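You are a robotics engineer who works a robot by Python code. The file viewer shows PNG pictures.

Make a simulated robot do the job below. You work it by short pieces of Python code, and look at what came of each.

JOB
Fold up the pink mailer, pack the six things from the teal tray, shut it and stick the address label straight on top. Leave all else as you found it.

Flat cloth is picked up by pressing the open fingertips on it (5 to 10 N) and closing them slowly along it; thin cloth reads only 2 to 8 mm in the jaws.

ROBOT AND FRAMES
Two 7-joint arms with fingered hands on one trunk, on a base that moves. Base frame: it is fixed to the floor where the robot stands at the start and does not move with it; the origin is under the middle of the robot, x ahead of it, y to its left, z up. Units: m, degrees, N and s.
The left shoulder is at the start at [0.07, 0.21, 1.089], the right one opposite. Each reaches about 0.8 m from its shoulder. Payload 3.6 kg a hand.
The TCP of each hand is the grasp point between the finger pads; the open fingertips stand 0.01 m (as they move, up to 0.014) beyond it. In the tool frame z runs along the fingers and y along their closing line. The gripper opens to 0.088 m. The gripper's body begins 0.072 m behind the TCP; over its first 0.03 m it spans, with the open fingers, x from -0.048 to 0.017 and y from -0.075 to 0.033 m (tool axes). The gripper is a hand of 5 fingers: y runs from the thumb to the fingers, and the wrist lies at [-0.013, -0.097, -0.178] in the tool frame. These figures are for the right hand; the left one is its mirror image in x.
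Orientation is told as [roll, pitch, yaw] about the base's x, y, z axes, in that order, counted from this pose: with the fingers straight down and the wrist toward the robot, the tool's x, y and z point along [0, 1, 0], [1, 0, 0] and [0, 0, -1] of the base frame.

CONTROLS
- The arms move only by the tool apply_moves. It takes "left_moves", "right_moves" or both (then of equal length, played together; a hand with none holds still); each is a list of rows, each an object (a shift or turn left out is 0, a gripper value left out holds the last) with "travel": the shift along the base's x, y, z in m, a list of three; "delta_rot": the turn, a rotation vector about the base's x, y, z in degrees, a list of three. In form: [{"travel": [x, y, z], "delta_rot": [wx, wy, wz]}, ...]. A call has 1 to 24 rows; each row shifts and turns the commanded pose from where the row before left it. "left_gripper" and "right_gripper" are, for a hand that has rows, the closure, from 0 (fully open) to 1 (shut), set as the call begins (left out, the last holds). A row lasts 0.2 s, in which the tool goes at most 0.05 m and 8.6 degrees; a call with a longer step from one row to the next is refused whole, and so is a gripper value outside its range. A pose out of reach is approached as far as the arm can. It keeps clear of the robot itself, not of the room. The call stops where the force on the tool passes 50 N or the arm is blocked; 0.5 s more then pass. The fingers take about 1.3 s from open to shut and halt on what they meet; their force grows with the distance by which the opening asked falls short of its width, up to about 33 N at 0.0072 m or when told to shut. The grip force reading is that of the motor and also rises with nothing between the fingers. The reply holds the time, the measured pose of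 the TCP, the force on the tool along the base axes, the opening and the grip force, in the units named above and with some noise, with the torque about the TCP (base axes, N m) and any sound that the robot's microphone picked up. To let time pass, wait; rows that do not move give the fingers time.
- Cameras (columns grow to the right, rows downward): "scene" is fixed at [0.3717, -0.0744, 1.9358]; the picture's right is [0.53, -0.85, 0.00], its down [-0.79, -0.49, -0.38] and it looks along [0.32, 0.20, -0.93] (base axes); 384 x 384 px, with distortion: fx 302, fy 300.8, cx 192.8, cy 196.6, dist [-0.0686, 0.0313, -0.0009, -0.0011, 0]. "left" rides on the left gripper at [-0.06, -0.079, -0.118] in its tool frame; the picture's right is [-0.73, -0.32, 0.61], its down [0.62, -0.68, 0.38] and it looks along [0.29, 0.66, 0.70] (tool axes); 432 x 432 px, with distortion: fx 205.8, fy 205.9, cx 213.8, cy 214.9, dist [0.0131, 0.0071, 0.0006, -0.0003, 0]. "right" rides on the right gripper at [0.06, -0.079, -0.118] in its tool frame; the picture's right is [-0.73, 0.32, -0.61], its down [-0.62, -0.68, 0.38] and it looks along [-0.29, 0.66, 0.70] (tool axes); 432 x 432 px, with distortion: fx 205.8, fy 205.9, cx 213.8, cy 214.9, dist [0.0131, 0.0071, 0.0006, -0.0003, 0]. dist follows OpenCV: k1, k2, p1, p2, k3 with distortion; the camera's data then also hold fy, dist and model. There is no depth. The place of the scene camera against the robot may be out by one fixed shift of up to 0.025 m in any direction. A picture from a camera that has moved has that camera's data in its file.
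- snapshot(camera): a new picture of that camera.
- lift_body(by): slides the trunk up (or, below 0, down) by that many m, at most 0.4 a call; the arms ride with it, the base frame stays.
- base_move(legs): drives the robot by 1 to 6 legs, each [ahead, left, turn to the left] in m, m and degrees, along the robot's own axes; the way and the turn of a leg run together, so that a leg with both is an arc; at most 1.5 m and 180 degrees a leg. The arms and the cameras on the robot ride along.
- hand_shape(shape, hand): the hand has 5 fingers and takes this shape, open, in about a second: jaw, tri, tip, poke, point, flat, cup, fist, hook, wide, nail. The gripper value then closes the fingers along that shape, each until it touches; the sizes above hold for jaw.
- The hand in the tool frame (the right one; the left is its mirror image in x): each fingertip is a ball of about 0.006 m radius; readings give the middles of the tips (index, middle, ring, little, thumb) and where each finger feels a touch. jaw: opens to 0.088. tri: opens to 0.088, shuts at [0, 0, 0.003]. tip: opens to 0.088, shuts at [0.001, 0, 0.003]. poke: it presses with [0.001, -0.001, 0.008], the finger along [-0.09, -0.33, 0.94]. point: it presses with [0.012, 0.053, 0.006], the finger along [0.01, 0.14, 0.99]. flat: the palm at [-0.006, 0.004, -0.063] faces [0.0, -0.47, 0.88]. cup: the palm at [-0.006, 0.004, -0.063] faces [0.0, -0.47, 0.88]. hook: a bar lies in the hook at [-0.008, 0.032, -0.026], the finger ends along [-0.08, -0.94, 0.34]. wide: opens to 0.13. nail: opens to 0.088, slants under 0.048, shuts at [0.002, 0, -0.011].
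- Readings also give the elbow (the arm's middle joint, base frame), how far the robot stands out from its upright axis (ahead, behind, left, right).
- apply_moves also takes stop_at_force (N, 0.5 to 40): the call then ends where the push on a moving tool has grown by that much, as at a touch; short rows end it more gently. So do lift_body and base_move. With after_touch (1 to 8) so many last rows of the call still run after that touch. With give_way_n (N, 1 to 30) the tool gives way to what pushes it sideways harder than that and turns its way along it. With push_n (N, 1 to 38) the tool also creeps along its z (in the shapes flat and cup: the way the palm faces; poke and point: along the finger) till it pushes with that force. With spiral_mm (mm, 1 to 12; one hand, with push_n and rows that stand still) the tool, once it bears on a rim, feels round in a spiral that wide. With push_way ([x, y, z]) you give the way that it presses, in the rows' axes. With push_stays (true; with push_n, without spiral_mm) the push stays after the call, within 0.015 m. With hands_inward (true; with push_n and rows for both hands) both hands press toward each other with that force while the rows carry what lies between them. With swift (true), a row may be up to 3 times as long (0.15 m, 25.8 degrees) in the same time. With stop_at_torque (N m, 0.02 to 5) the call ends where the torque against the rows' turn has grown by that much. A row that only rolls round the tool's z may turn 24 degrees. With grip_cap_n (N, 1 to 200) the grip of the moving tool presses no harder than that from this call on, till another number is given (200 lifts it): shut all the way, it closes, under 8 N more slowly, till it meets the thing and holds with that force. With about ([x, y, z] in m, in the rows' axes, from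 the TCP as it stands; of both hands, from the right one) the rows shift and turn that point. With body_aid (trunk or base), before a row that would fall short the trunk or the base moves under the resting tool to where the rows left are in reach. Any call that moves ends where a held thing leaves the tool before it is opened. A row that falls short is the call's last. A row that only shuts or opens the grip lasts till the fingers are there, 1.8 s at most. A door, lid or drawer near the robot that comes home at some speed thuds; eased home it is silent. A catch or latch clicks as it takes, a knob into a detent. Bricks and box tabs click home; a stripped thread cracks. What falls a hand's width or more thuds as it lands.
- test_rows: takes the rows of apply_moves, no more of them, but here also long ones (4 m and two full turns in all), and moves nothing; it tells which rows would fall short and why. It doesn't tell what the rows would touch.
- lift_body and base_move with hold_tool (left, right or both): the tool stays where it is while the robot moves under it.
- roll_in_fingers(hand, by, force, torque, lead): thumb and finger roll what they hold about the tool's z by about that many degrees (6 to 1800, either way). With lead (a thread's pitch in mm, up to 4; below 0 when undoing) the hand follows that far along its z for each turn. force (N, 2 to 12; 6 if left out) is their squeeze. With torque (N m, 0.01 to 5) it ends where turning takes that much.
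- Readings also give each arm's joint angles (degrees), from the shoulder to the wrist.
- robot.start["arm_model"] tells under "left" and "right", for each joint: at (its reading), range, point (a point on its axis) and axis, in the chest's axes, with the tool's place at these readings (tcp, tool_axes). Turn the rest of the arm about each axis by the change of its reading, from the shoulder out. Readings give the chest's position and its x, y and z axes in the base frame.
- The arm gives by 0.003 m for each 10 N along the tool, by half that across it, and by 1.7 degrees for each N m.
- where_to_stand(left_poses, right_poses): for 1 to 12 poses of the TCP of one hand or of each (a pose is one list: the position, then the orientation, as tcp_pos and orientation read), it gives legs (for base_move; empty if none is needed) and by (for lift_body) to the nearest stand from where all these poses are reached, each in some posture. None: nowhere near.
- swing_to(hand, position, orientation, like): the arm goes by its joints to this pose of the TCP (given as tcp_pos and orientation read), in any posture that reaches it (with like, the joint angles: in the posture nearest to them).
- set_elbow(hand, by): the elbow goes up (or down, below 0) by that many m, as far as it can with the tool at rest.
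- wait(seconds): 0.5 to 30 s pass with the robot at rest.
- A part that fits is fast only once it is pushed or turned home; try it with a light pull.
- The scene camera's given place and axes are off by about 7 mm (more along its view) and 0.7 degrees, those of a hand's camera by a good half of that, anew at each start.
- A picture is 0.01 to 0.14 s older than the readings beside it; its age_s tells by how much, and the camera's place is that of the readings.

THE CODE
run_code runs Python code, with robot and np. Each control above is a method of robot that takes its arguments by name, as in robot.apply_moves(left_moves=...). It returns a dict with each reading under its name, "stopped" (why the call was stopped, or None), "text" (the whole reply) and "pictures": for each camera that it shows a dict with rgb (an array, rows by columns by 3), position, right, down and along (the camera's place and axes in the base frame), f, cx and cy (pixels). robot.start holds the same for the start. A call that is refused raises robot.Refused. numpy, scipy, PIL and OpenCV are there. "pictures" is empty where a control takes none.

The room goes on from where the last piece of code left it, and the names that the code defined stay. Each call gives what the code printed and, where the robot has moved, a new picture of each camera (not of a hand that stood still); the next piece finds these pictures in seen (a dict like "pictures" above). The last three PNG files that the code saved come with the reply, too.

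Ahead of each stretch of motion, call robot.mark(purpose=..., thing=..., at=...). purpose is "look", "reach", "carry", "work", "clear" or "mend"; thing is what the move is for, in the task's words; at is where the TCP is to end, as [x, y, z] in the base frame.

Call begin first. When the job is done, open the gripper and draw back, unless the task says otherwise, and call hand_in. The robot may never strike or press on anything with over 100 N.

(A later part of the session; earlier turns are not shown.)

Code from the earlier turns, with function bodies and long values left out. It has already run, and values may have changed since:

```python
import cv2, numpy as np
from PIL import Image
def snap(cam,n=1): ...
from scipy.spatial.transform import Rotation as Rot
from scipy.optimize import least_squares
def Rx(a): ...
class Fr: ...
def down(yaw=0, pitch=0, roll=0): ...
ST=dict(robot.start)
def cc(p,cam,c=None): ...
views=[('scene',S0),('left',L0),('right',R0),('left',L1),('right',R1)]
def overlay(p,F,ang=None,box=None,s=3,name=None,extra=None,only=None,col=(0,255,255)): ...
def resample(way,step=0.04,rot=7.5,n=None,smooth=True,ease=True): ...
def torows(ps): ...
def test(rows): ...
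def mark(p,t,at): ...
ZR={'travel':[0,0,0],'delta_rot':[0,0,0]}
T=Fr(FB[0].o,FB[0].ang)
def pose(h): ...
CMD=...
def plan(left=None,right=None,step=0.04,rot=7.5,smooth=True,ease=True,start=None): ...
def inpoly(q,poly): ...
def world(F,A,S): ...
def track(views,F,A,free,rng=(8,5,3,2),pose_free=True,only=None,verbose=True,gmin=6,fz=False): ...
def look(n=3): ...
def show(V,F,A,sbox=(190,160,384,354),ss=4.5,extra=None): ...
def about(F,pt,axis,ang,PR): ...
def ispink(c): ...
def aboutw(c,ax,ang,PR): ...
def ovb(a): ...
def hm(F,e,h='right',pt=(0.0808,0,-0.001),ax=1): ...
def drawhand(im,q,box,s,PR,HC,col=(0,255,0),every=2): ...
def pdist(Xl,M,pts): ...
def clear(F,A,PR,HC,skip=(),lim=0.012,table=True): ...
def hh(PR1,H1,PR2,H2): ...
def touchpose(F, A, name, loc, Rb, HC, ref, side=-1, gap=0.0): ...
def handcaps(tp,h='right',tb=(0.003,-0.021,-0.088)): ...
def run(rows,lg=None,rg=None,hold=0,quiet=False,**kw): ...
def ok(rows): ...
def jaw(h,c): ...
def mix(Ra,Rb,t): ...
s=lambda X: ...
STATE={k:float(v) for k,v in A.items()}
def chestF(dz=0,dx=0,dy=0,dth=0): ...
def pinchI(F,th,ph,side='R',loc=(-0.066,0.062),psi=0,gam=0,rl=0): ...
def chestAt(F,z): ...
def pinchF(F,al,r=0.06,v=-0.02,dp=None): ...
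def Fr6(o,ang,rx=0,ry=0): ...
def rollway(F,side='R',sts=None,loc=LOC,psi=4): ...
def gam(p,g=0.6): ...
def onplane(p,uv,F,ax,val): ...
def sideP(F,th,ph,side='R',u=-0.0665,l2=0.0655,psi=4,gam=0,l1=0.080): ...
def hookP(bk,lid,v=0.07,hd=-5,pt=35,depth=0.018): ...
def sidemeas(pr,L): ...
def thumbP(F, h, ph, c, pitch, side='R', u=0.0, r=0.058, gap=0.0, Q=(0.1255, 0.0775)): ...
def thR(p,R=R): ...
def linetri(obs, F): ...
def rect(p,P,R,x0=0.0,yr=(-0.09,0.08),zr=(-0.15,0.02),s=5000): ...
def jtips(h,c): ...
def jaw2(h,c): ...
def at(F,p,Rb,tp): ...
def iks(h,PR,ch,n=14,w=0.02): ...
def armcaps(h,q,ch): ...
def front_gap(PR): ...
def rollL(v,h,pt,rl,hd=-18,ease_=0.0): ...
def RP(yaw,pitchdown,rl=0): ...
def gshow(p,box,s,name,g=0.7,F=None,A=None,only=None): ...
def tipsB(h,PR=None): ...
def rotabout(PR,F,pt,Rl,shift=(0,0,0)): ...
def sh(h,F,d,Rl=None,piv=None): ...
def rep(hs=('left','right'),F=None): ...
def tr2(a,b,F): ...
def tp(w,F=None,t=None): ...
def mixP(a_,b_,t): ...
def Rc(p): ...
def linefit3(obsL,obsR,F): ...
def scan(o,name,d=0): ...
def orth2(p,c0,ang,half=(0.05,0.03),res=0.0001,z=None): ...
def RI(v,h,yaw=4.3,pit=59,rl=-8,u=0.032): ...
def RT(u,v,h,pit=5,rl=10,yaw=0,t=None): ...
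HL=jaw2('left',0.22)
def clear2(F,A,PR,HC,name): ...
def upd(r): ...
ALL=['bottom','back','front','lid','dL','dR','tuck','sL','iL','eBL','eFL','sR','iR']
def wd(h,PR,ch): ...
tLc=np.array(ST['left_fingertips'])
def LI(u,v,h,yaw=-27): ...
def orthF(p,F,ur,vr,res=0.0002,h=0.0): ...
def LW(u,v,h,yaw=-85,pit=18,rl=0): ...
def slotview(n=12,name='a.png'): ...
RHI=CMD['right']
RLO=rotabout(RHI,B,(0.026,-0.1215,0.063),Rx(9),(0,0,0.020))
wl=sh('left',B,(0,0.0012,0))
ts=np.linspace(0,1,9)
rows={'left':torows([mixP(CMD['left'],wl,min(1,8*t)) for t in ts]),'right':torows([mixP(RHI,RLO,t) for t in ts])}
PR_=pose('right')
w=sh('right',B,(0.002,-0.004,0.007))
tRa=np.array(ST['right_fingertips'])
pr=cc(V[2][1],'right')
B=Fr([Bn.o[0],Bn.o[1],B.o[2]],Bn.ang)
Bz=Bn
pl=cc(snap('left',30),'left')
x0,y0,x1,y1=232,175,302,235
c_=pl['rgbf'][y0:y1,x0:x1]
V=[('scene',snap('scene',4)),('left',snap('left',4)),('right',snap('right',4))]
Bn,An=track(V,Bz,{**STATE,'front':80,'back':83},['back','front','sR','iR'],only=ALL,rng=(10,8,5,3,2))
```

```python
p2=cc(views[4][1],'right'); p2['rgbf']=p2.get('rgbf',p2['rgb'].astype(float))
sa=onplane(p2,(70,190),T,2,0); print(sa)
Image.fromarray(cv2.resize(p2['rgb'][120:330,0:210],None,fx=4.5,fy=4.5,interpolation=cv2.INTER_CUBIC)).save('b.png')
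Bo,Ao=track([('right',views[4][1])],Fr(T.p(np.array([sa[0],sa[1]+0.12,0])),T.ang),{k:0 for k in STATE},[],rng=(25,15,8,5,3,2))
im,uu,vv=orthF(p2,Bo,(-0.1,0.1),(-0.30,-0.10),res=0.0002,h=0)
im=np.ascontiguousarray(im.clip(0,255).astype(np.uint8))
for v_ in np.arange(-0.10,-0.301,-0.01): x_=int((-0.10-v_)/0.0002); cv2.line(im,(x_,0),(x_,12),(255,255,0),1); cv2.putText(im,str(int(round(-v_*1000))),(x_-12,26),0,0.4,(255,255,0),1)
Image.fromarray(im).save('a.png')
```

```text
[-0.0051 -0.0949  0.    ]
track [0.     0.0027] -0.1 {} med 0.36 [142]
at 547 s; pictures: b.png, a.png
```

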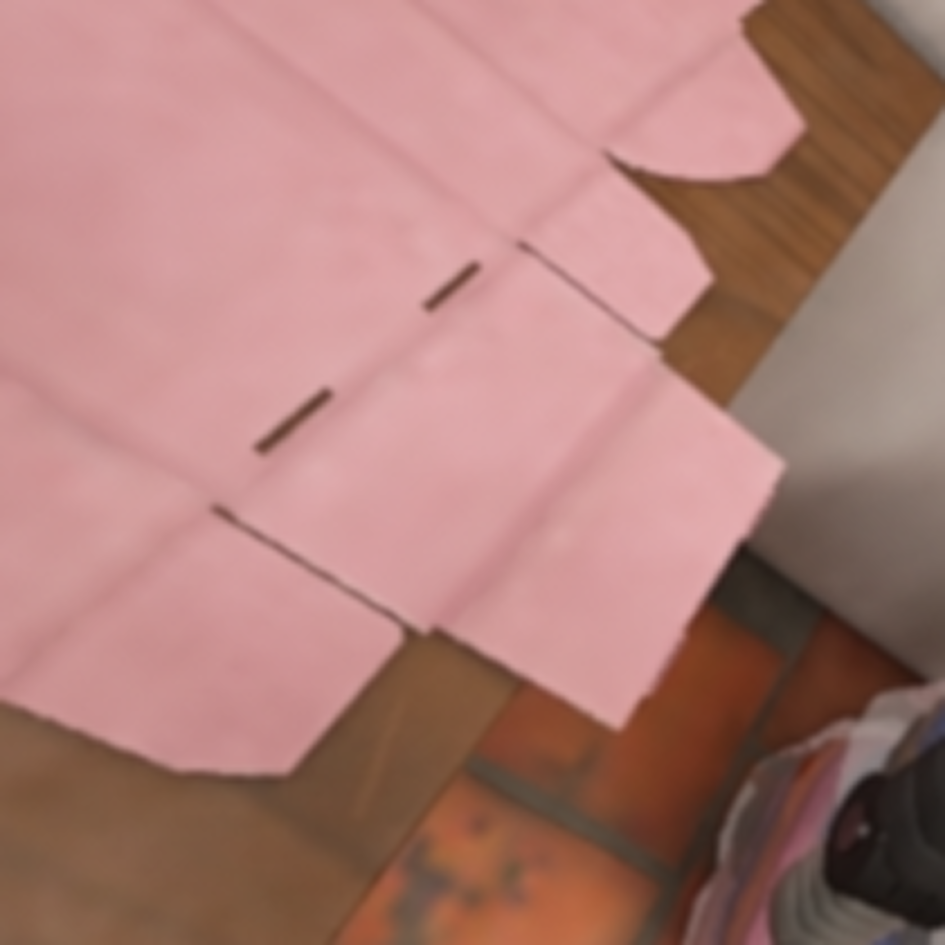

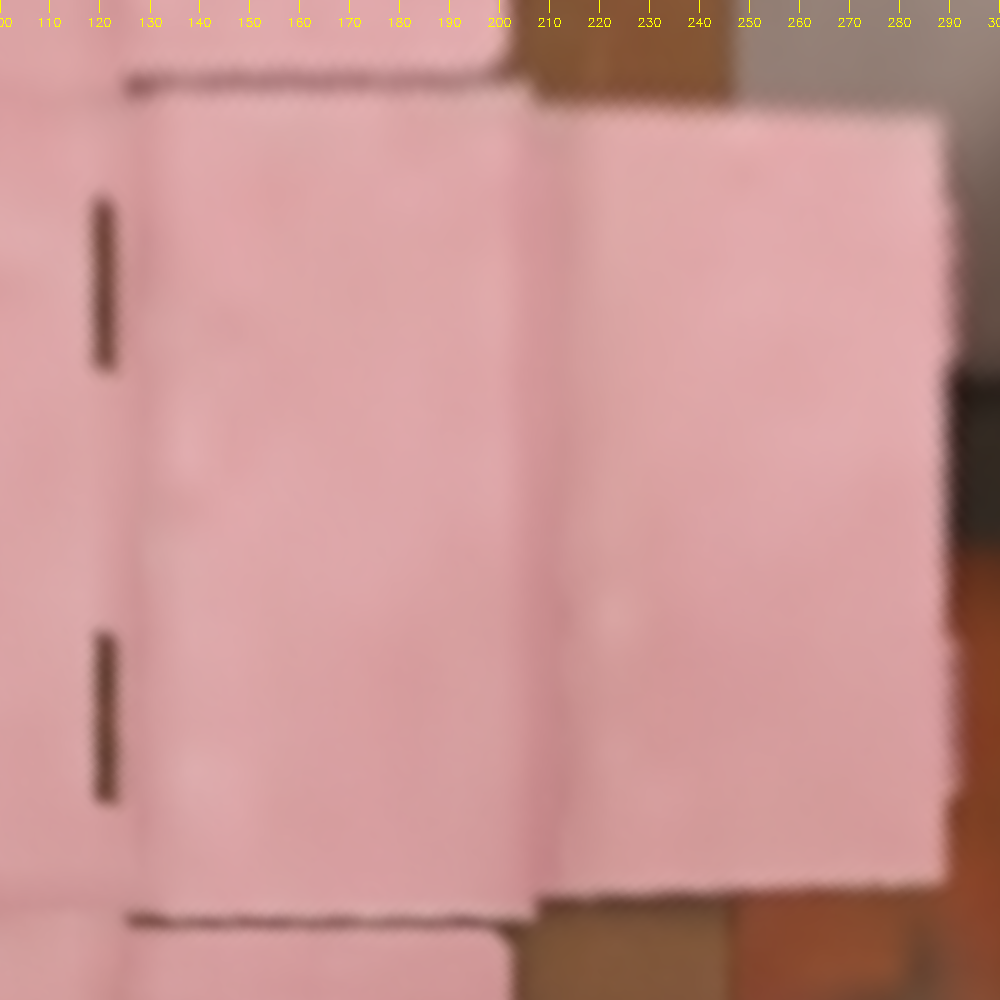

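```python
B=Fr([Bn.o[0],Bn.o[1],B.o[2]],Bn.ang); Bz=Bn; STATE.update(An)
def pose2(h,n=4):
    ps=[pose(h) for i in range(n)]; return np.mean([p[0] for p in ps],0),Rot.from_matrix([p[1] for p in ps]).mean().as_matrix()
CMD['right']=pose2('right'); CMD['left']=pose2('left')
rep(); print(least_squares(lambda x:(RP(*x)-B.R.T@CMD['right'][1]).ravel(),[0,5,10]).x.round(1))
w=rotabout(CMD['right'],B,(0.032,-0.122,0.082),Rx(-3),(-0.004,-0.002,-0.017))
print(tp(w,t=np.array(ST['right_fingertips'])).round(4).tolist(),clear(Bz,STATE,w,jaw2('right',.25),skip=('eBR','eFR')),hh(w,jaw2('right',.25),CMD['left'],HL))
mark('work','right inner wall: press its top down',w[0])
r=run(ok({'right':torows([mixP(CMD['right'],w,t) for t in np.linspace(0,1,7)])}),hold=2)
rep()
```

```text
left F [0.7 0.6 1.3] tips [[-0.0095, -0.0914, 0.0341], [0.0054, -0.0889, 0.0334], [0.0189, -0.0881, 0.0369], [-0.0119, -0.011, 0.0206]]
    touch [[-0.0112, -0.0946, 0.0279], None, None, None, None]
right F [-0.4 -0.6  0.5] tips [[0.1145, -0.105, 0.078], [0.1118, -0.1063, 0.0635], [0.1084, -0.1095, 0.0507], [0.0387, -0.0918, 0.0889]]
    touch [None, None, None, None, None]
[-10.3   5.6  11.8]
[[0.1105, -0.1072, 0.0601], [0.1078, -0.1093, 0.0457], [0.1044, -0.1131, 0.033], [0.0993, -0.1263, 0.0215], [0.0347, -0.0935, 0.0704]] {'back': (8, 'f3'), 'sR': (-6, 'tm'), 'iR': (-8, 'tm')} (-1, 't0', 'f3m')
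TEST 6 rows: every row is in reach
right fingertips at the last pose, as now bent (base frame): [[0.872, -0.376, 0.843], [0.871, -0.38, 0.83], [0.872, -0.385, 0.817], [0.878, -0.398, 0.806], [0.81, -0.424, 0.854]]
t 548.8 stopped: None
  right [0.843, -0.4009, 0.8529] [80.9, 12.0, 37.4] F [1.5, 2.3, 14.2] M [-0.74, 0.18, 0.05] open 0.0651 grip 0.0 q [71.8, 36.6, -117.4, 55.6, 32.9, 44.2, 141.3]
  | left_mean force: [-0.5, -0.02, 0.43]
  | left_touch: [[-0.0077, 0.0444, 0.0087], -, -, -, -]
  | right_mean force: [2.23, 2.71, 13.33]
  | right_touch: [-, -, -, -, [-0.0004, -0.0393, -0.0318]]
  | right joints allow a turn about the tool's z of: [30.0, -30.0]
  err right [-1.5  4.1  6.3] [-1.   0.3  0. ]
left F [-0.1  1.1 -0.2] tips [[-0.0085, -0.0915, 0.0324], [0.0055, -0.0892, 0.0339], [0.019, -0.0884, 0.0374], [-0.0118, -0.0113, 0.021]]
    touch [[-0.0108, -0.0966, 0.0289], None, None, None, None]
right F [ 2.7  0.4 14.2] tips [[0.1126, -0.1033, 0.0658], [0.1096, -0.1056, 0.0515], [0.106, -0.1095, 0.0389], [0.0348, -0.0892, 0.08]]
    touch [None, None, None, None, [0.0309, -0.1235, 0.0818]]
at 549 s; pictures: scene, right
```

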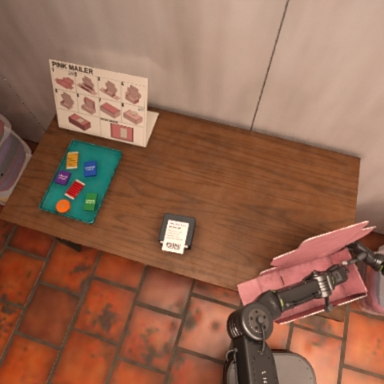

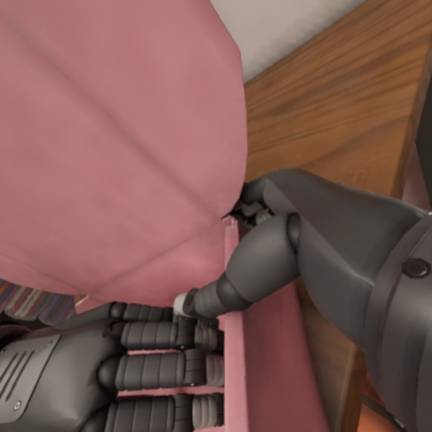

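```python
PRr=pose('right'); HRn=jaw2('right',0.25)
print(least_squares(lambda x:(down(*x)-B.R.T@CMD['left'][1]).ravel(),[-85,9,0]).x.round(1))
b1=LW(-0.022,-0.092,0.032,-87,12); b2=LW(-0.028,-0.098,0.031,-88,15); b3=LW(-0.028,-0.106,0.031,-88,15); b4=LW(-0.028,-0.114,0.031,-88,15)
for w in (b1,b2,b3,b4): print(tp(w,t=tLc)[[0,1,4]].round(3).tolist(),hh(w,HL,PRr,HRn),clear(Bz,{**STATE,'iR':180,'sR':90},w,HL,skip=('eBR','eFR')))
mark('work','right inner wall: press it out against the ears',b4[0])
r=run(ok(plan(left=[b1,b2,b3],step=0.005,rot=2)),hold=1)
rep()
def foot(n=10,name='a.png',box=(205,150,305,240),s=10):
    p=cc(snap('left',n),'left'); x0,y0,x1,y1=box
    c_=255*(p['rgbf'][y0:y1,x0:x1]/200).clip(0,1)**0.8
    Image.fromarray(cv2.resize(c_,None,fx=s,fy=s,interpolation=cv2.INTER_CUBIC).clip(0,255).astype(np.uint8)).save(name); return p
p_=foot(box=(190,70,310,240),s=6)
```

```text
[-84.6   9.3   0.2]
[[-0.022, -0.092, 0.032], [-0.007, -0.092, 0.032], [-0.021, -0.012, 0.017]] (5, 'f3m', 't0') {'table': (12, 't0')}
[[-0.028, -0.098, 0.031], [-0.013, -0.098, 0.031], [-0.026, -0.019, 0.011]] (9, 'f3m', 't0') {'bottom': (7, 't0'), 'iR': (12, 'f1m'), 'table': (7, 't0')}
[[-0.028, -0.106, 0.031], [-0.013, -0.106, 0.031], [-0.026, -0.027, 0.011]] (8, 'f3m', 't') {'bottom': (7, 't0'), 'sR': (10, 'f1m'), 'iR': (4, 'f1m'), 'table': (7, 't0')}
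[[-0.028, -0.114, 0.031], [-0.013, -0.114, 0.031], [-0.026, -0.035, 0.011]] (7, 'f3m', 't') {'bottom': (7, 't0'), 'sR': (2, 'f1m'), 'iR': (-4, 'f1m'), 'table': (7, 't0')}
TEST 7 rows: every row is in reach
left fingertips at the last pose, as now bent (base frame): [[0.781, -0.481, 0.815], [0.79, -0.47, 0.816], [0.799, -0.459, 0.82], [0.804, -0.447, 0.831], [0.724, -0.427, 0.795]]
t 551.1 stopped: None
  left [0.7515, -0.4512, 0.8085] [0.5, -15.1, -39.7] F [-2.0, 3.1, 0.0] M [-0.09, -0.03, 0.01] open 0.0692 grip 0.1 q [77.2, 10.5, -112.1, 78.5, 73.6, -12.0, 8.4]
  | left_touch: [[-0.0072, 0.0448, 0.0096], [0.009, 0.0533, -0.0042], -, -, -]
  | right_touch: [-, -, -, -, [-0.0037, -0.0381, -0.0322]]
  | left joints allow a turn about the tool's z of: [0.0, 0.0]
  err left [-1.  -0.5  0.7] [ 0.2 -0.3  0.1]
left F [1.  3.6 0. ] tips [[-0.0287, -0.1065, 0.0328], [-0.0139, -0.1038, 0.0319], [-0.0006, -0.1039, 0.0364], [-0.0266, -0.0272, 0.012]]
    touch [[-0.0303, -0.1118, 0.0276], [-0.014, -0.1158, 0.0432], None, None, None]
right F [ 1.3 -0.4 16.9] tips [[0.1113, -0.1035, 0.0664], [0.1084, -0.1058, 0.052], [0.1048, -0.1097, 0.0395], [0.0343, -0.0895, 0.0774]]
    touch [None, None, None, None, [0.0299, -0.1247, 0.079]]
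at 551 s; pictures: scene, left, a.png
```

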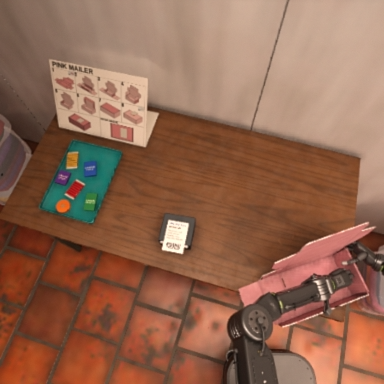

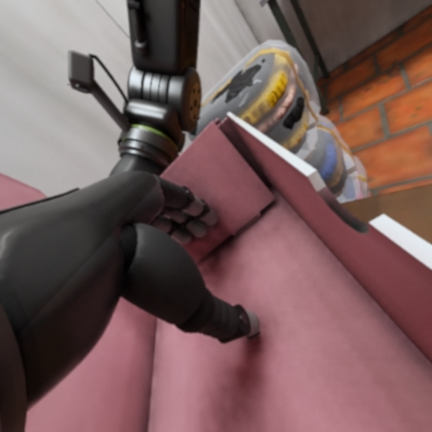

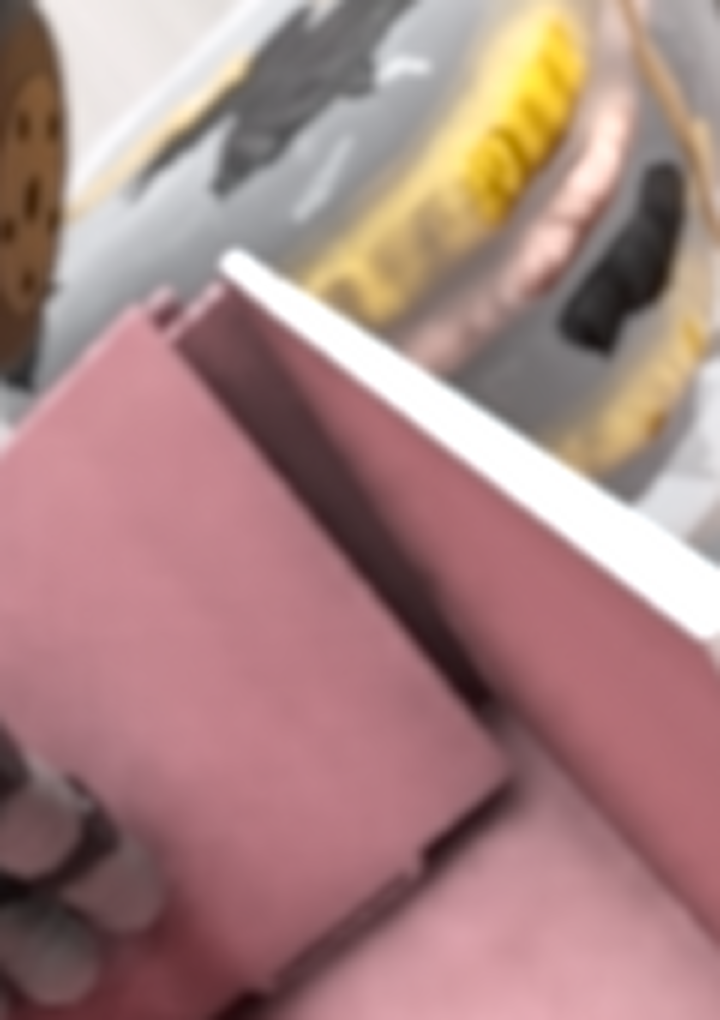

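```python
p0_=foot(30,'a.png',(222,192,282,248),16)
def stepL(dv,n=2,hold=1):
    w=sh('left',B,(0,dv,0)); r=run({'left':torows([mixP(CMD['left'],w,t) for t in np.linspace(0,1,n+1)])},hold=hold,quiet=True)
    ex=[ln for ln in r['text'].split('\n') if not ln.startswith(('time_s','left_','right_','trunk','robot x','stands out','chest','left joints','right joints'))]
    print('L F',(B.R.T@np.array(r.get('left_mean force',r['left_wrist_force']))).round(1),'R F',(B.R.T@np.array(r.get('right_mean force',r['right_wrist_force']))).round(1),'tcp',B.inv(np.array(r['left_tcp_pos'])).round(4),ex); return r
r=stepL(-0.005,3,2)
p1_=foot(20,'b.png',(222,192,282,248),16); rep()
```

```text
L F [-1.5  4.3 -0.1] R F [ 2.2 -1.2 14.8] tcp [-0.0242 -0.0716  0.0253] []
left F [-1.2  4.2 -0.8] tips [[-0.028, -0.1104, 0.0306], [-0.0139, -0.1102, 0.0311], [-0.0005, -0.1091, 0.0344], [-0.0263, -0.0322, 0.0101]]
    touch [None, [-0.0129, -0.1211, 0.0426], None, None, None]
right F [ 3.1 -1.4 14.8] tips [[0.111, -0.1031, 0.0647], [0.108, -0.1054, 0.0504], [0.1044, -0.1094, 0.0378], [0.0357, -0.0897, 0.0763]]
    touch [None, None, None, None, [0.029, -0.1262, 0.078]]
at 553 s; pictures: scene, right, left, a.png, b.png
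```

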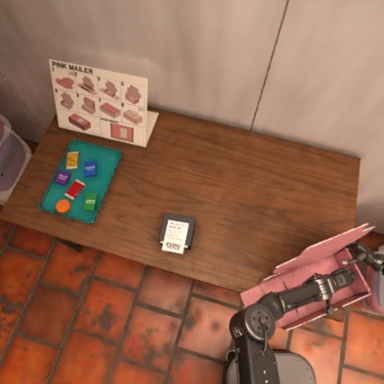

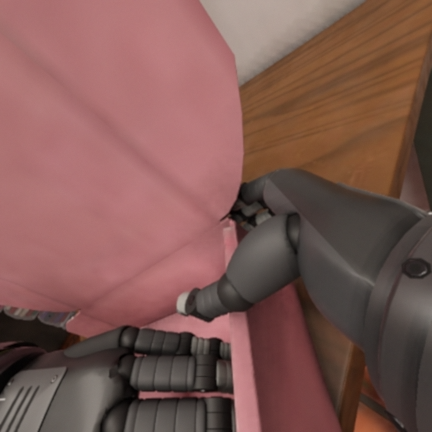

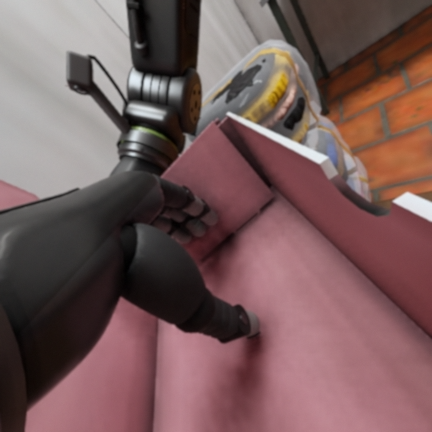

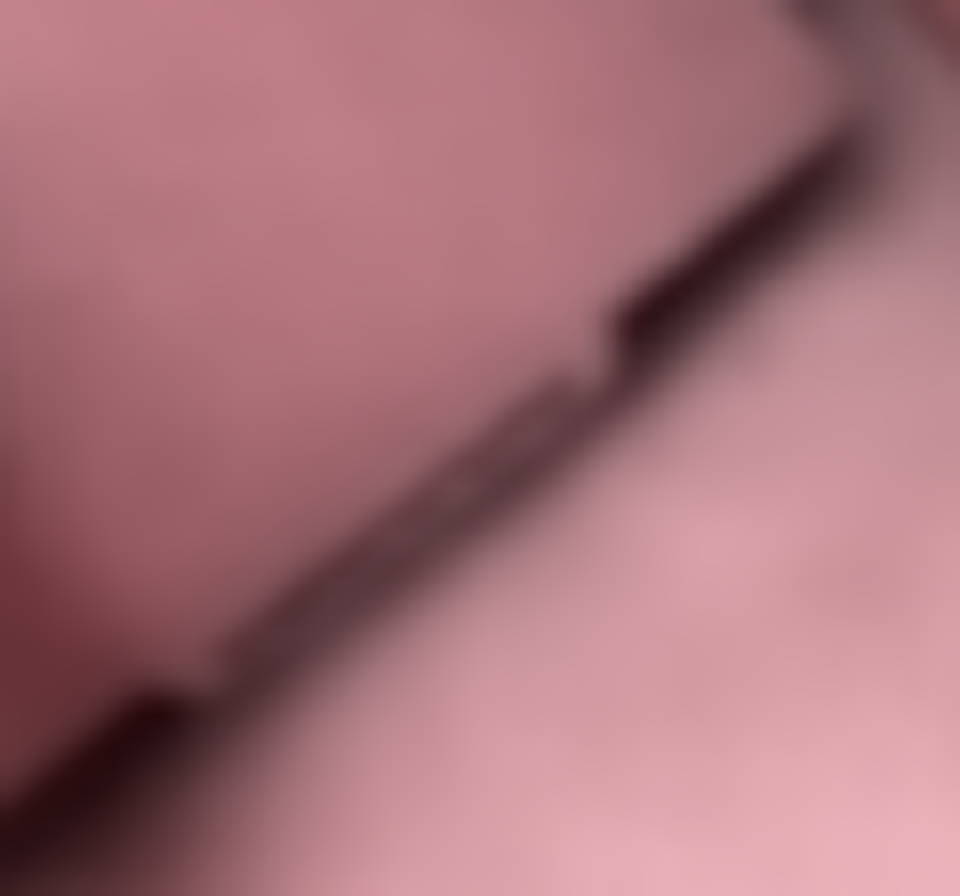

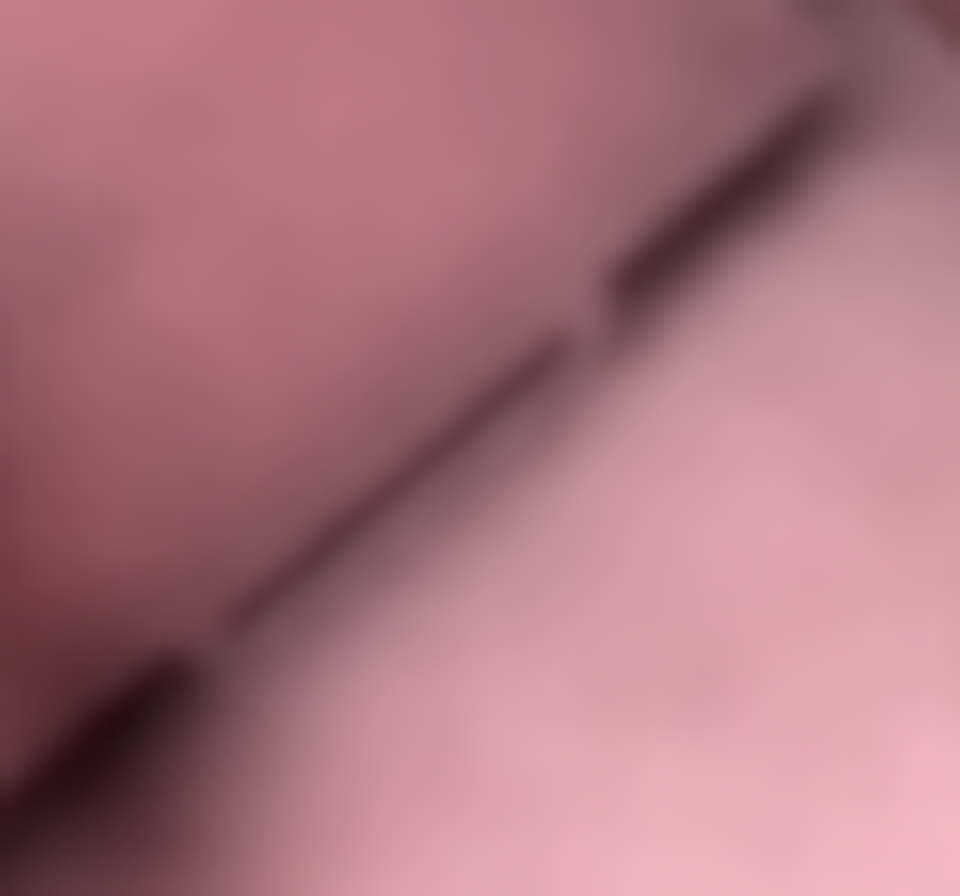

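```python
def retrack(free=('back','front','sR','iR'),n=3,rng=(8,5,3,2),**init):
    global V,Bn,An,B,Bz,pl,pr
    V=look(n); pl=cc(V[1][1],'left'); pr=cc(V[2][1],'right')
    Bn,An=track(V,Bz,{**STATE,**init},list(free),only=ALL,rng=rng)
    B=Fr([Bn.o[0],Bn.o[1],B.o[2]],Bn.ang); Bz=Bn; STATE.update(An)
retrack(iR=172,front=81,rng=(10,8,5,3,2)); retrack()
rep()
print('tab tip on floor',[onplane(pl,uv,B,2,-0.002).round(4) for uv in ((259.5,215.5),(237,234))])
sl=B.p(np.array([[-0.0606,-0.1187,-0.002],[-0.0266,-0.1187,-0.002],[-0.0266,-0.1232,-0.002],[-0.0606,-0.1232,-0.002]]))
overlay(pl,Bn,An,(150,90,330,270),5.5,'a.png',[sl],only=['bottom','front','sR']); overlay(cc(V[0][1],'scene'),Bn,An,(220,200,384,340),6,'b.png')
```

```text
track [-0.1475 -0.1362] 36.7 {'back': 84.1, 'front': 84.5, 'sR': 87.3, 'iR': 166.3} med 0.35 [181, 45, 29]
track [-0.1473 -0.1365] 36.7 {'back': 84.1, 'front': 84.7, 'sR': 87.6, 'iR': 167.0} med 0.36 [180, 47, 37]
left F [-0.8  4.3 -0.8] tips [[-0.0264, -0.0995, 0.0306], [-0.0123, -0.1004, 0.0311], [0.0012, -0.1004, 0.0344], [-0.0184, -0.0217, 0.0101]]
    touch [None, [-0.0122, -0.1113, 0.0426], None, None, None]
right F [ 3.  -1.6 14.8] tips [[0.1128, -0.1033, 0.0647], [0.1097, -0.1054, 0.0504], [0.1058, -0.109, 0.0378], [0.0388, -0.084, 0.0763]]
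    touch [None, None, None, None, [0.0292, -0.1198, 0.078]]
tab tip on floor [array([-0.0558, -0.1007, -0.002 ]), array([-0.0295, -0.1014, -0.002 ])]
at 553 s; pictures: a.png, b.png
```

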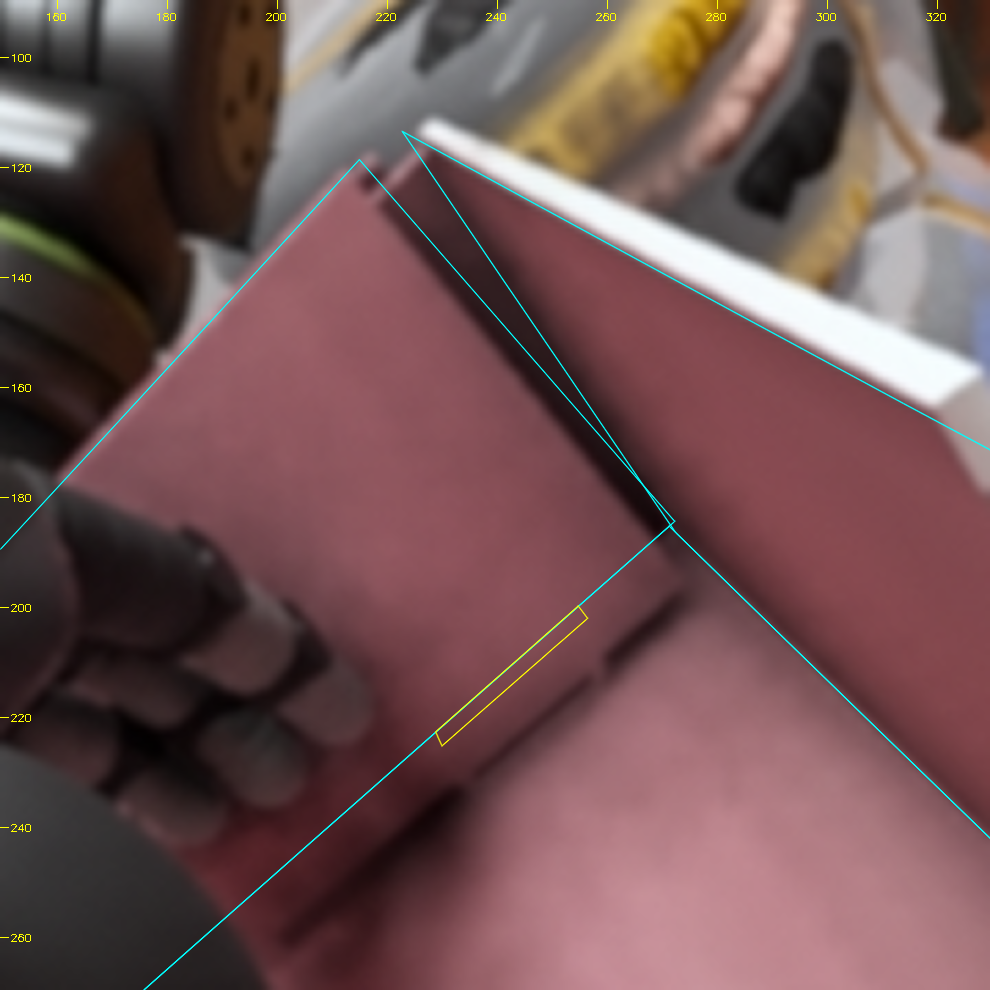

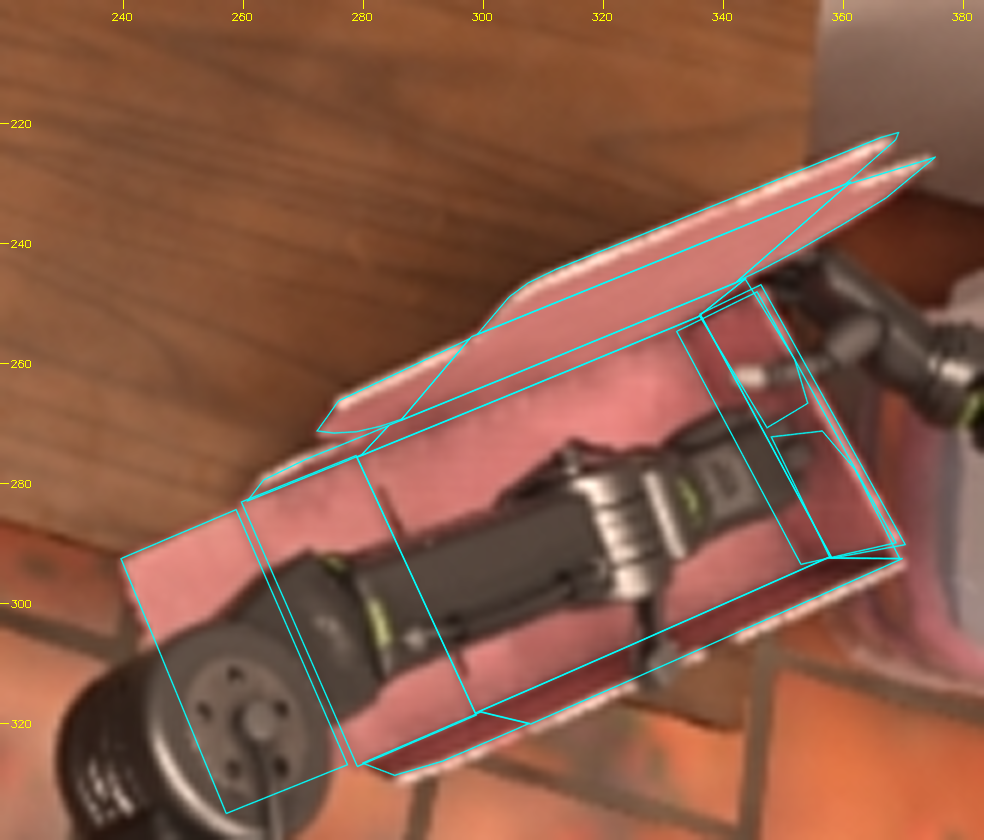

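```python
CMD['right']=pose2('right'); print(least_squares(lambda x:(RP(*x)-B.R.T@CMD['right'][1]).ravel(),[0,5,10]).x.round(1))
tRa=jtips('right',0.25); HRn=jaw2('right',0.25)
def RF(u,v,h,yaw=-25,pit=8,rl=12,F=None): return at(F or B,(u,v,h),RP(yaw,pit,rl),tRa[1])
c0=CMD['right']; c1=sh('right',B,(0.002,-0.004,0.013)); c2=RF(0.108,-0.158,0.066,-16,6); c3=RF(0.065,-0.168,0.069,-22); c4=RF(0.030,-0.155,0.069)
l1=sh('left',B,(0,0.020,0.002)); l2=LW(0.012,-0.078,0.031,-90,15)
S3={**STATE,'iR':150,'sR':85}
pr_=resample([c0,c1,c2,c3,c4],0.012,4)
for i,w in enumerate(pr_): print(tp(w,t=tRa)[[1,4]].round(3).tolist(),clear(Bz,S3,w,HRn,skip=('eBR','eFR'),lim=0.008),hh(w,HRn,l1,HL),hh(w,HRn,l2,HL))
print(clear(Bz,S3,l2,HL,skip=('eBR','eFR')))
test(plan(right=[c1,c2,c3,c4],left=[l1,l1,l2]))
```

```text
[-15.5   9.4  12.1]
[[0.109, -0.105, 0.051], [0.038, -0.085, 0.076]] {'back': (7, 'f3'), 'sR': (3, 'tm'), 'iR': (-1, 'tm')} (11, 't0', 'f3m') (0, 't0', 'f2m')
[[0.11, -0.106, 0.056], [0.038, -0.086, 0.081]] {'back': (7, 'f3'), 'dR': (6, 'f0p'), 'sR': (8, 'tm'), 'iR': (4, 'tm')} (13, 't0', 'f3m') (3, 't0', 'f2m')
[[0.112, -0.112, 0.064], [0.04, -0.092, 0.089]] {'dR': (6, 'f0p')} (21, 't0', 'f3m') (10, 't0', 'f2p')
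[[0.114, -0.123, 0.065], [0.042, -0.103, 0.09]] {} (30, 't0', 'f3m') (20, 't0', 'f1p')
[[0.115, -0.134, 0.065], [0.043, -0.114, 0.09]] {'iR': (7, 't')} (39, 't0', 'f3m') (30, 't0', 'f1p')
[[0.114, -0.145, 0.065], [0.042, -0.125, 0.091]] {'iR': (5, 't0')} (47, 't0', 'f3m') (40, 't0', 'f1p')
[[0.11, -0.156, 0.066], [0.038, -0.135, 0.091]] {'sR': (8, 't0'), 'iR': (8, 't0')} (55, 't0', 'f3m') (49, 't0', 'f1p')
[[0.101, -0.162, 0.067], [0.029, -0.141, 0.092]] {} (58, 't0', 'f3m') (53, 't0', 'f1p')
[[0.09, -0.166, 0.068], [0.019, -0.142, 0.093]] {} (57, 't0', 'f2m') (55, 't0', 'f1p')
[[0.078, -0.167, 0.068], [0.008, -0.142, 0.094]] {} (55, 't0', 'f1p') (56, 't0', 'f1p')
[[0.067, -0.168, 0.069], [-0.003, -0.141, 0.094]] {} (51, 't0', 'f1p') (58, 't0', 'f1p')
[[0.055, -0.166, 0.069], [-0.013, -0.138, 0.094]] {} (47, 't0', 'f1p') (59, 't0', 'f0p')
[[0.045, -0.163, 0.069], [-0.024, -0.133, 0.094]] {} (44, 't0', 'f1p') (59, 't0', 'f0p')
[[0.035, -0.158, 0.069], [-0.033, -0.127, 0.094]] {} (40, 't0', 'f1p') (59, 't0', 'f0p')
[[0.03, -0.155, 0.069], [-0.038, -0.124, 0.094]] {} (39, 't0', 'f1p') (59, 't0', 'f0p')
{'bottom': (7, 't0'), 'iR': (6, 'f1'), 'table': (7, 't0')}
TEST 5 rows: every row is in reach
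left fingertips at the last pose, as now bent (base frame): [[0.79, -0.44, 0.816], [0.798, -0.429, 0.816], [0.807, -0.418, 0.819], [0.811, -0.405, 0.831], [0.73, -0.389, 0.795]]
right fingertips at the last pose, as now bent (base frame): [[0.864, -0.471, 0.862], [0.863, -0.473, 0.848], [0.863, -0.479, 0.835], [0.867, -0.492, 0.824], [0.797, -0.508, 0.873]]
at 553 s; pictures: scene
```

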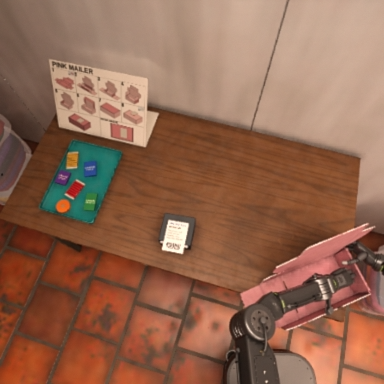

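```python
c2=RF(0.108,-0.158,0.069,-16,6); c3=RF(0.065,-0.168,0.073,-22); c4=RF(0.030,-0.158,0.073)
l1=sh('left',B,(0,0.026,0.003)); l2=LW(0.012,-0.074,0.033,-90,15)
rR=[ZR]*2+torows(resample([c0,c1,c2,c3,c4],0.015,4)); 
rL=torows([CMD['left'],mixP(CMD['left'],l1,.35),mixP(CMD['left'],l1,.75),l1])+[ZR]*5; rL+=torows(resample([l1,l2],n=len(rR)-len(rL),smooth=False))
mark('mend','right side wall: back it opposite the left fingers',c4[0])
r=run(ok({'right':rR,'left':rL}))
retrack(iR=145,sR=85,rng=(12,8,5,3,2)); rep(); show(V,Bn,An,sbox=(170,150,384,364),ss=4)
```

```text
TEST 13 rows: every row is in reach
left fingertips at the last pose, as now bent (base frame): [[0.787, -0.438, 0.818], [0.795, -0.426, 0.818], [0.804, -0.415, 0.821], [0.808, -0.403, 0.833], [0.727, -0.387, 0.797]]
right fingertips at the last pose, as now bent (base frame): [[0.867, -0.472, 0.866], [0.865, -0.475, 0.852], [0.865, -0.481, 0.839], [0.869, -0.493, 0.828], [0.799, -0.51, 0.877]]
t 556.6 stopped: None
  right [0.8342, -0.4935, 0.8699] [82.9, 11.3, 27.6] F [1.4, -1.0, -0.7] M [-0.02, -0.02, -0.08] open 0.0648 grip 0.0 q [69.4, 58.2, -111.8, 80.5, 40.5, 34.9, 127.1]
  left [0.7575, -0.4096, 0.8111] [0.1, -14.8, -37.0] F [-1.1, 0.7, 0.1] M [0.01, 0.0, -0.05] open 0.0685 grip 0.0 q [78.8, 14.2, -112.9, 77.8, 86.6, -11.0, -3.5]
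  | left_touch: [-, [0.0109, 0.0482, -0.0008], -, -, -]
  | right_touch: [-, [-0.0059, 0.0398, 0.0104], -, -, -]
  | left joints allow a turn about the tool's z of: [0.0, 0.0]
  | right joints allow a turn about the tool's z of: [30.0, -60.0]
  err right [-0.  -1.7 -5.3] [ 1.2 -0.4 -0.5]
  err left [ 0.  -1.5  0.9] [0.2 0.1 0.1]
track [-0.1352 -0.1519] 36.5 {'back': 82.3, 'front': 83.5, 'sR': 89.4, 'iR': 146.8} med 0.42 [169, 35, 67]
left F [-0.1  1.3  0.1] tips [[0.0116, -0.0551, 0.0347], [0.0257, -0.0553, 0.0351], [0.0392, -0.0546, 0.0384], [0.0155, 0.0231, 0.0144]]
    touch [None, [0.0273, -0.062, 0.0406], None, None, None]
right F [ 0.1 -1.7 -0.7] tips [[0.0321, -0.1388, 0.0826], [0.0296, -0.1383, 0.0686], [0.0251, -0.1424, 0.0554], [-0.0402, -0.107, 0.0927]]
    touch [None, [0.0334, -0.133, 0.0703], None, None, None]
at 557 s; pictures: scene, right, left, a.png, b.png, c.png
```

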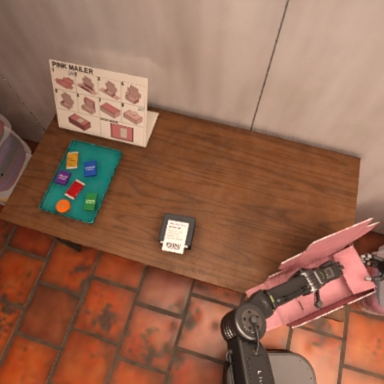

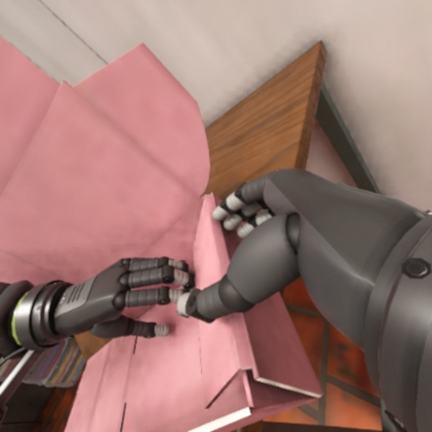

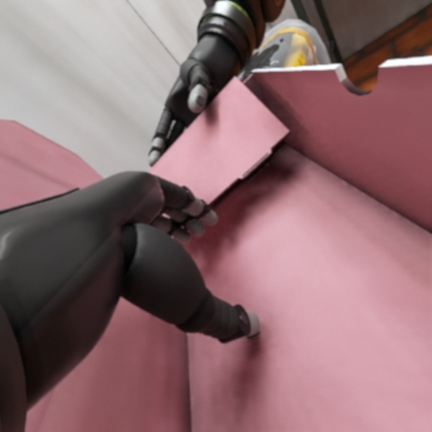

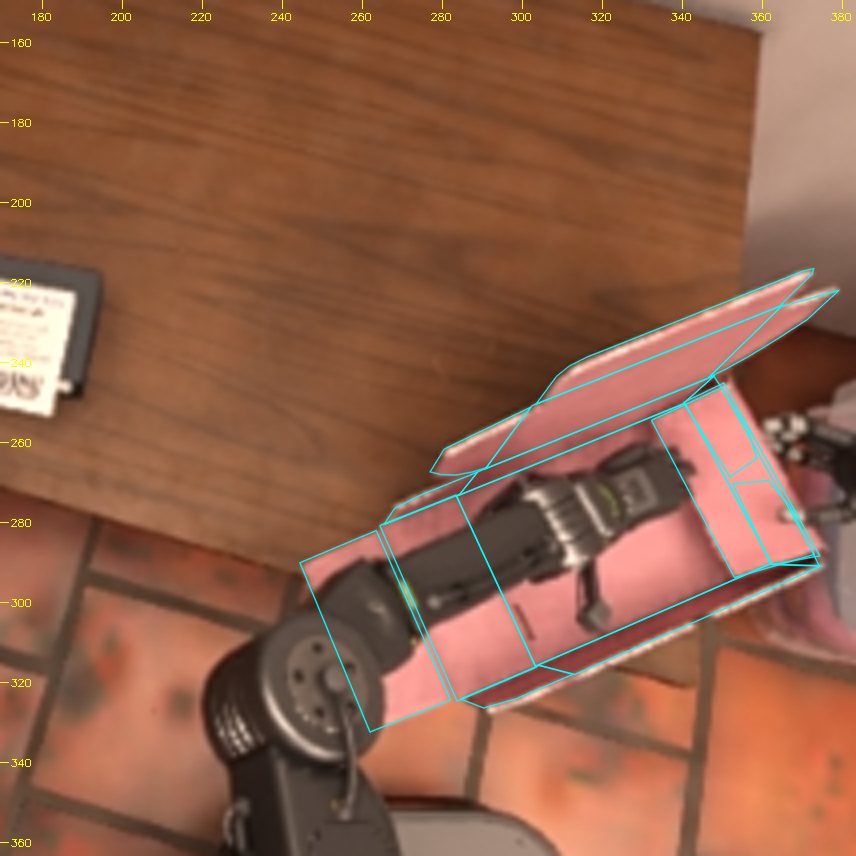

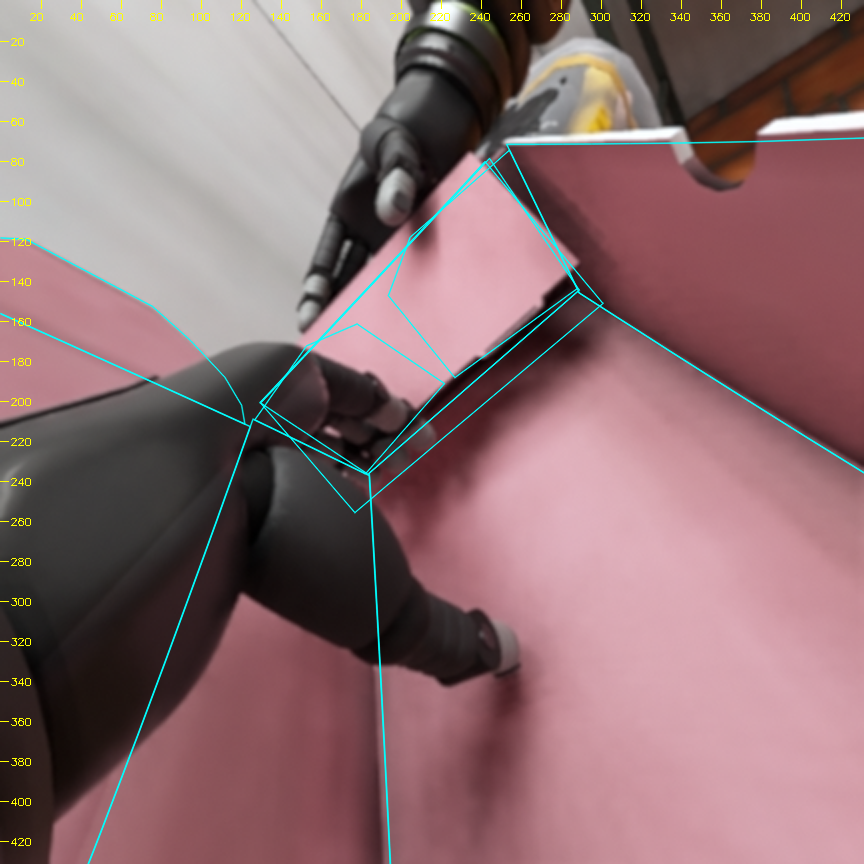

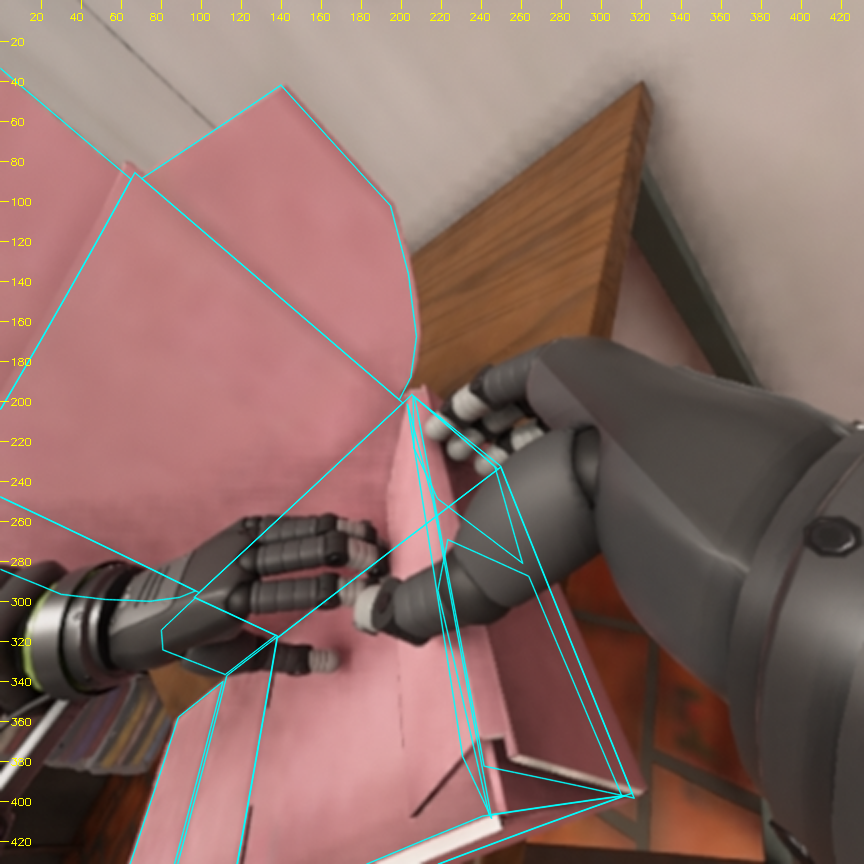

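```python
CMD['right']=pose2('right'); CMD['left']=pose2('left')
def LM(u,v,h,yaw=-90,pit=15,F=None): return at(F or B,(u,v,h),down(yaw,pit,0),tLc[1])
print(tp(CMD['left'],t=tLc)[[0,1,4]].round(4).tolist(),tp(CMD['right'],t=tRa)[[0,1,4]].round(4).tolist())
def arc(phi,r=0.05): a_=np.radians(phi); return -0.1245+r*np.sin(a_)+0.008*np.cos(a_),0.082-r*np.cos(a_)+0.008*np.sin(a_)
WL=[CMD['left'],LM(0.026,-0.052,0.045),LM(0.026,-0.053,0.060),LM(0.026,-0.062,0.070),LM(0.026,-0.074,0.070)]; WR=[CMD['right']]*5
r0=CMD['right']
for phi in (60,52,44,36,28,21,15):
    v_,h_=arc(phi); s_=max(0,-0.078-v_)+0.002
    WL.append(LM(0.026,v_+s_-0.002,h_)); WR.append((r0[0]+B.R@np.array([0,s_,0]),r0[1]))
    print(phi,round(v_,4),round(h_,4),round(s_,4))
mark('work','right inner wall: roll it down',WL[-1][0])
r=run(ok({'left':torows(WL),'right':torows(WR)}),hold=1)
Bz=Fr(Bz.p(np.array([0,0.028,0])),Bz.ang)
retrack(iR=165,sR=88,rng=(12,8,5,3,2)); rep(); show(V,Bn,An,sbox=(170,150,384,364),ss=4)
```

```text
[[0.0107, -0.0553, 0.0338], [0.0253, -0.0555, 0.0342], [0.0152, 0.0236, 0.0145]] [[0.0312, -0.1394, 0.0822], [0.029, -0.1395, 0.0683], [-0.0391, -0.108, 0.0923]]
60 -0.0772 0.0639 0.002
52 -0.0802 0.0575 0.0042
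44 -0.084 0.0516 0.008
36 -0.0886 0.0463 0.0126
28 -0.094 0.0416 0.018
21 -0.0991 0.0382 0.0231
15 -0.1038 0.0358 0.0278
TEST 11 rows: every row is in reach
left fingertips at the last pose, as now bent (base frame): [[0.805, -0.451, 0.82], [0.813, -0.44, 0.82], [0.822, -0.429, 0.823], [0.826, -0.416, 0.834], [0.746, -0.399, 0.799]]
right fingertips at the last pose, as now bent (base frame): [[0.844, -0.456, 0.866], [0.842, -0.457, 0.852], [0.843, -0.464, 0.839], [0.847, -0.477, 0.828], [0.776, -0.493, 0.876]]
t 559.6 stopped: None
  left [0.776, -0.4197, 0.8154] [0.6, -15.7, -37.3] F [-6.7, 6.2, 8.9] M [-0.25, -0.3, 0.04] open 0.0696 grip 0.1 q [75.9, 11.5, -108.0, 72.9, 91.5, -13.7, -11.5]
  right [0.8154, -0.4819, 0.8691] [82.6, 11.1, 26.6] F [7.7, -8.5, 0.1] M [-0.16, -0.13, -0.49] open 0.0651 grip 0.1 q [66.8, 59.1, -108.2, 85.8, 43.9, 29.9, 121.4]
  | left_touch: [[-0.0019, 0.0418, 0.0087], [0.0097, 0.0431, 0.0079], -, -, -]
  | right_touch: [-, [-0.0085, 0.0451, 0.0088], -, -, -]
  | left joints allow a turn about the tool's z of: [0.0, 0.0]
  | right joints allow a turn about the tool's z of: [30.0, -60.0]
  err left [-0.   3.3  4. ] [-0.1 -0.9  0.2]
  err right [ 3.6 -6.   0.5] [-0.2 -0.2 -0.8]
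track [-0.144  -0.1453] 40.0 {'back': 82.8, 'front': 83.0, 'sR': 91.0, 'iR': 153.2} med 0.4 [152, 25, 83]
left F [1.4 9.  8.9] tips [[0.0124, -0.0852, 0.0389], [0.0271, -0.0857, 0.0402], [0.0403, -0.088, 0.0446], [0.0217, -0.0095, 0.0192]]
    touch [[0.0155, -0.0904, 0.0359], [0.0271, -0.0921, 0.0371], None, None, None]
right F [ -2.8 -11.1   0.1] tips [[0.0244, -0.1303, 0.0831], [0.0253, -0.1328, 0.0666], [0.0171, -0.1335, 0.056], [-0.0452, -0.0931, 0.0931]]
    touch [None, [0.0293, -0.1286, 0.0675], None, None, None]
at 560 s; pictures: scene, right, left, a.png, b.png, c.png
```

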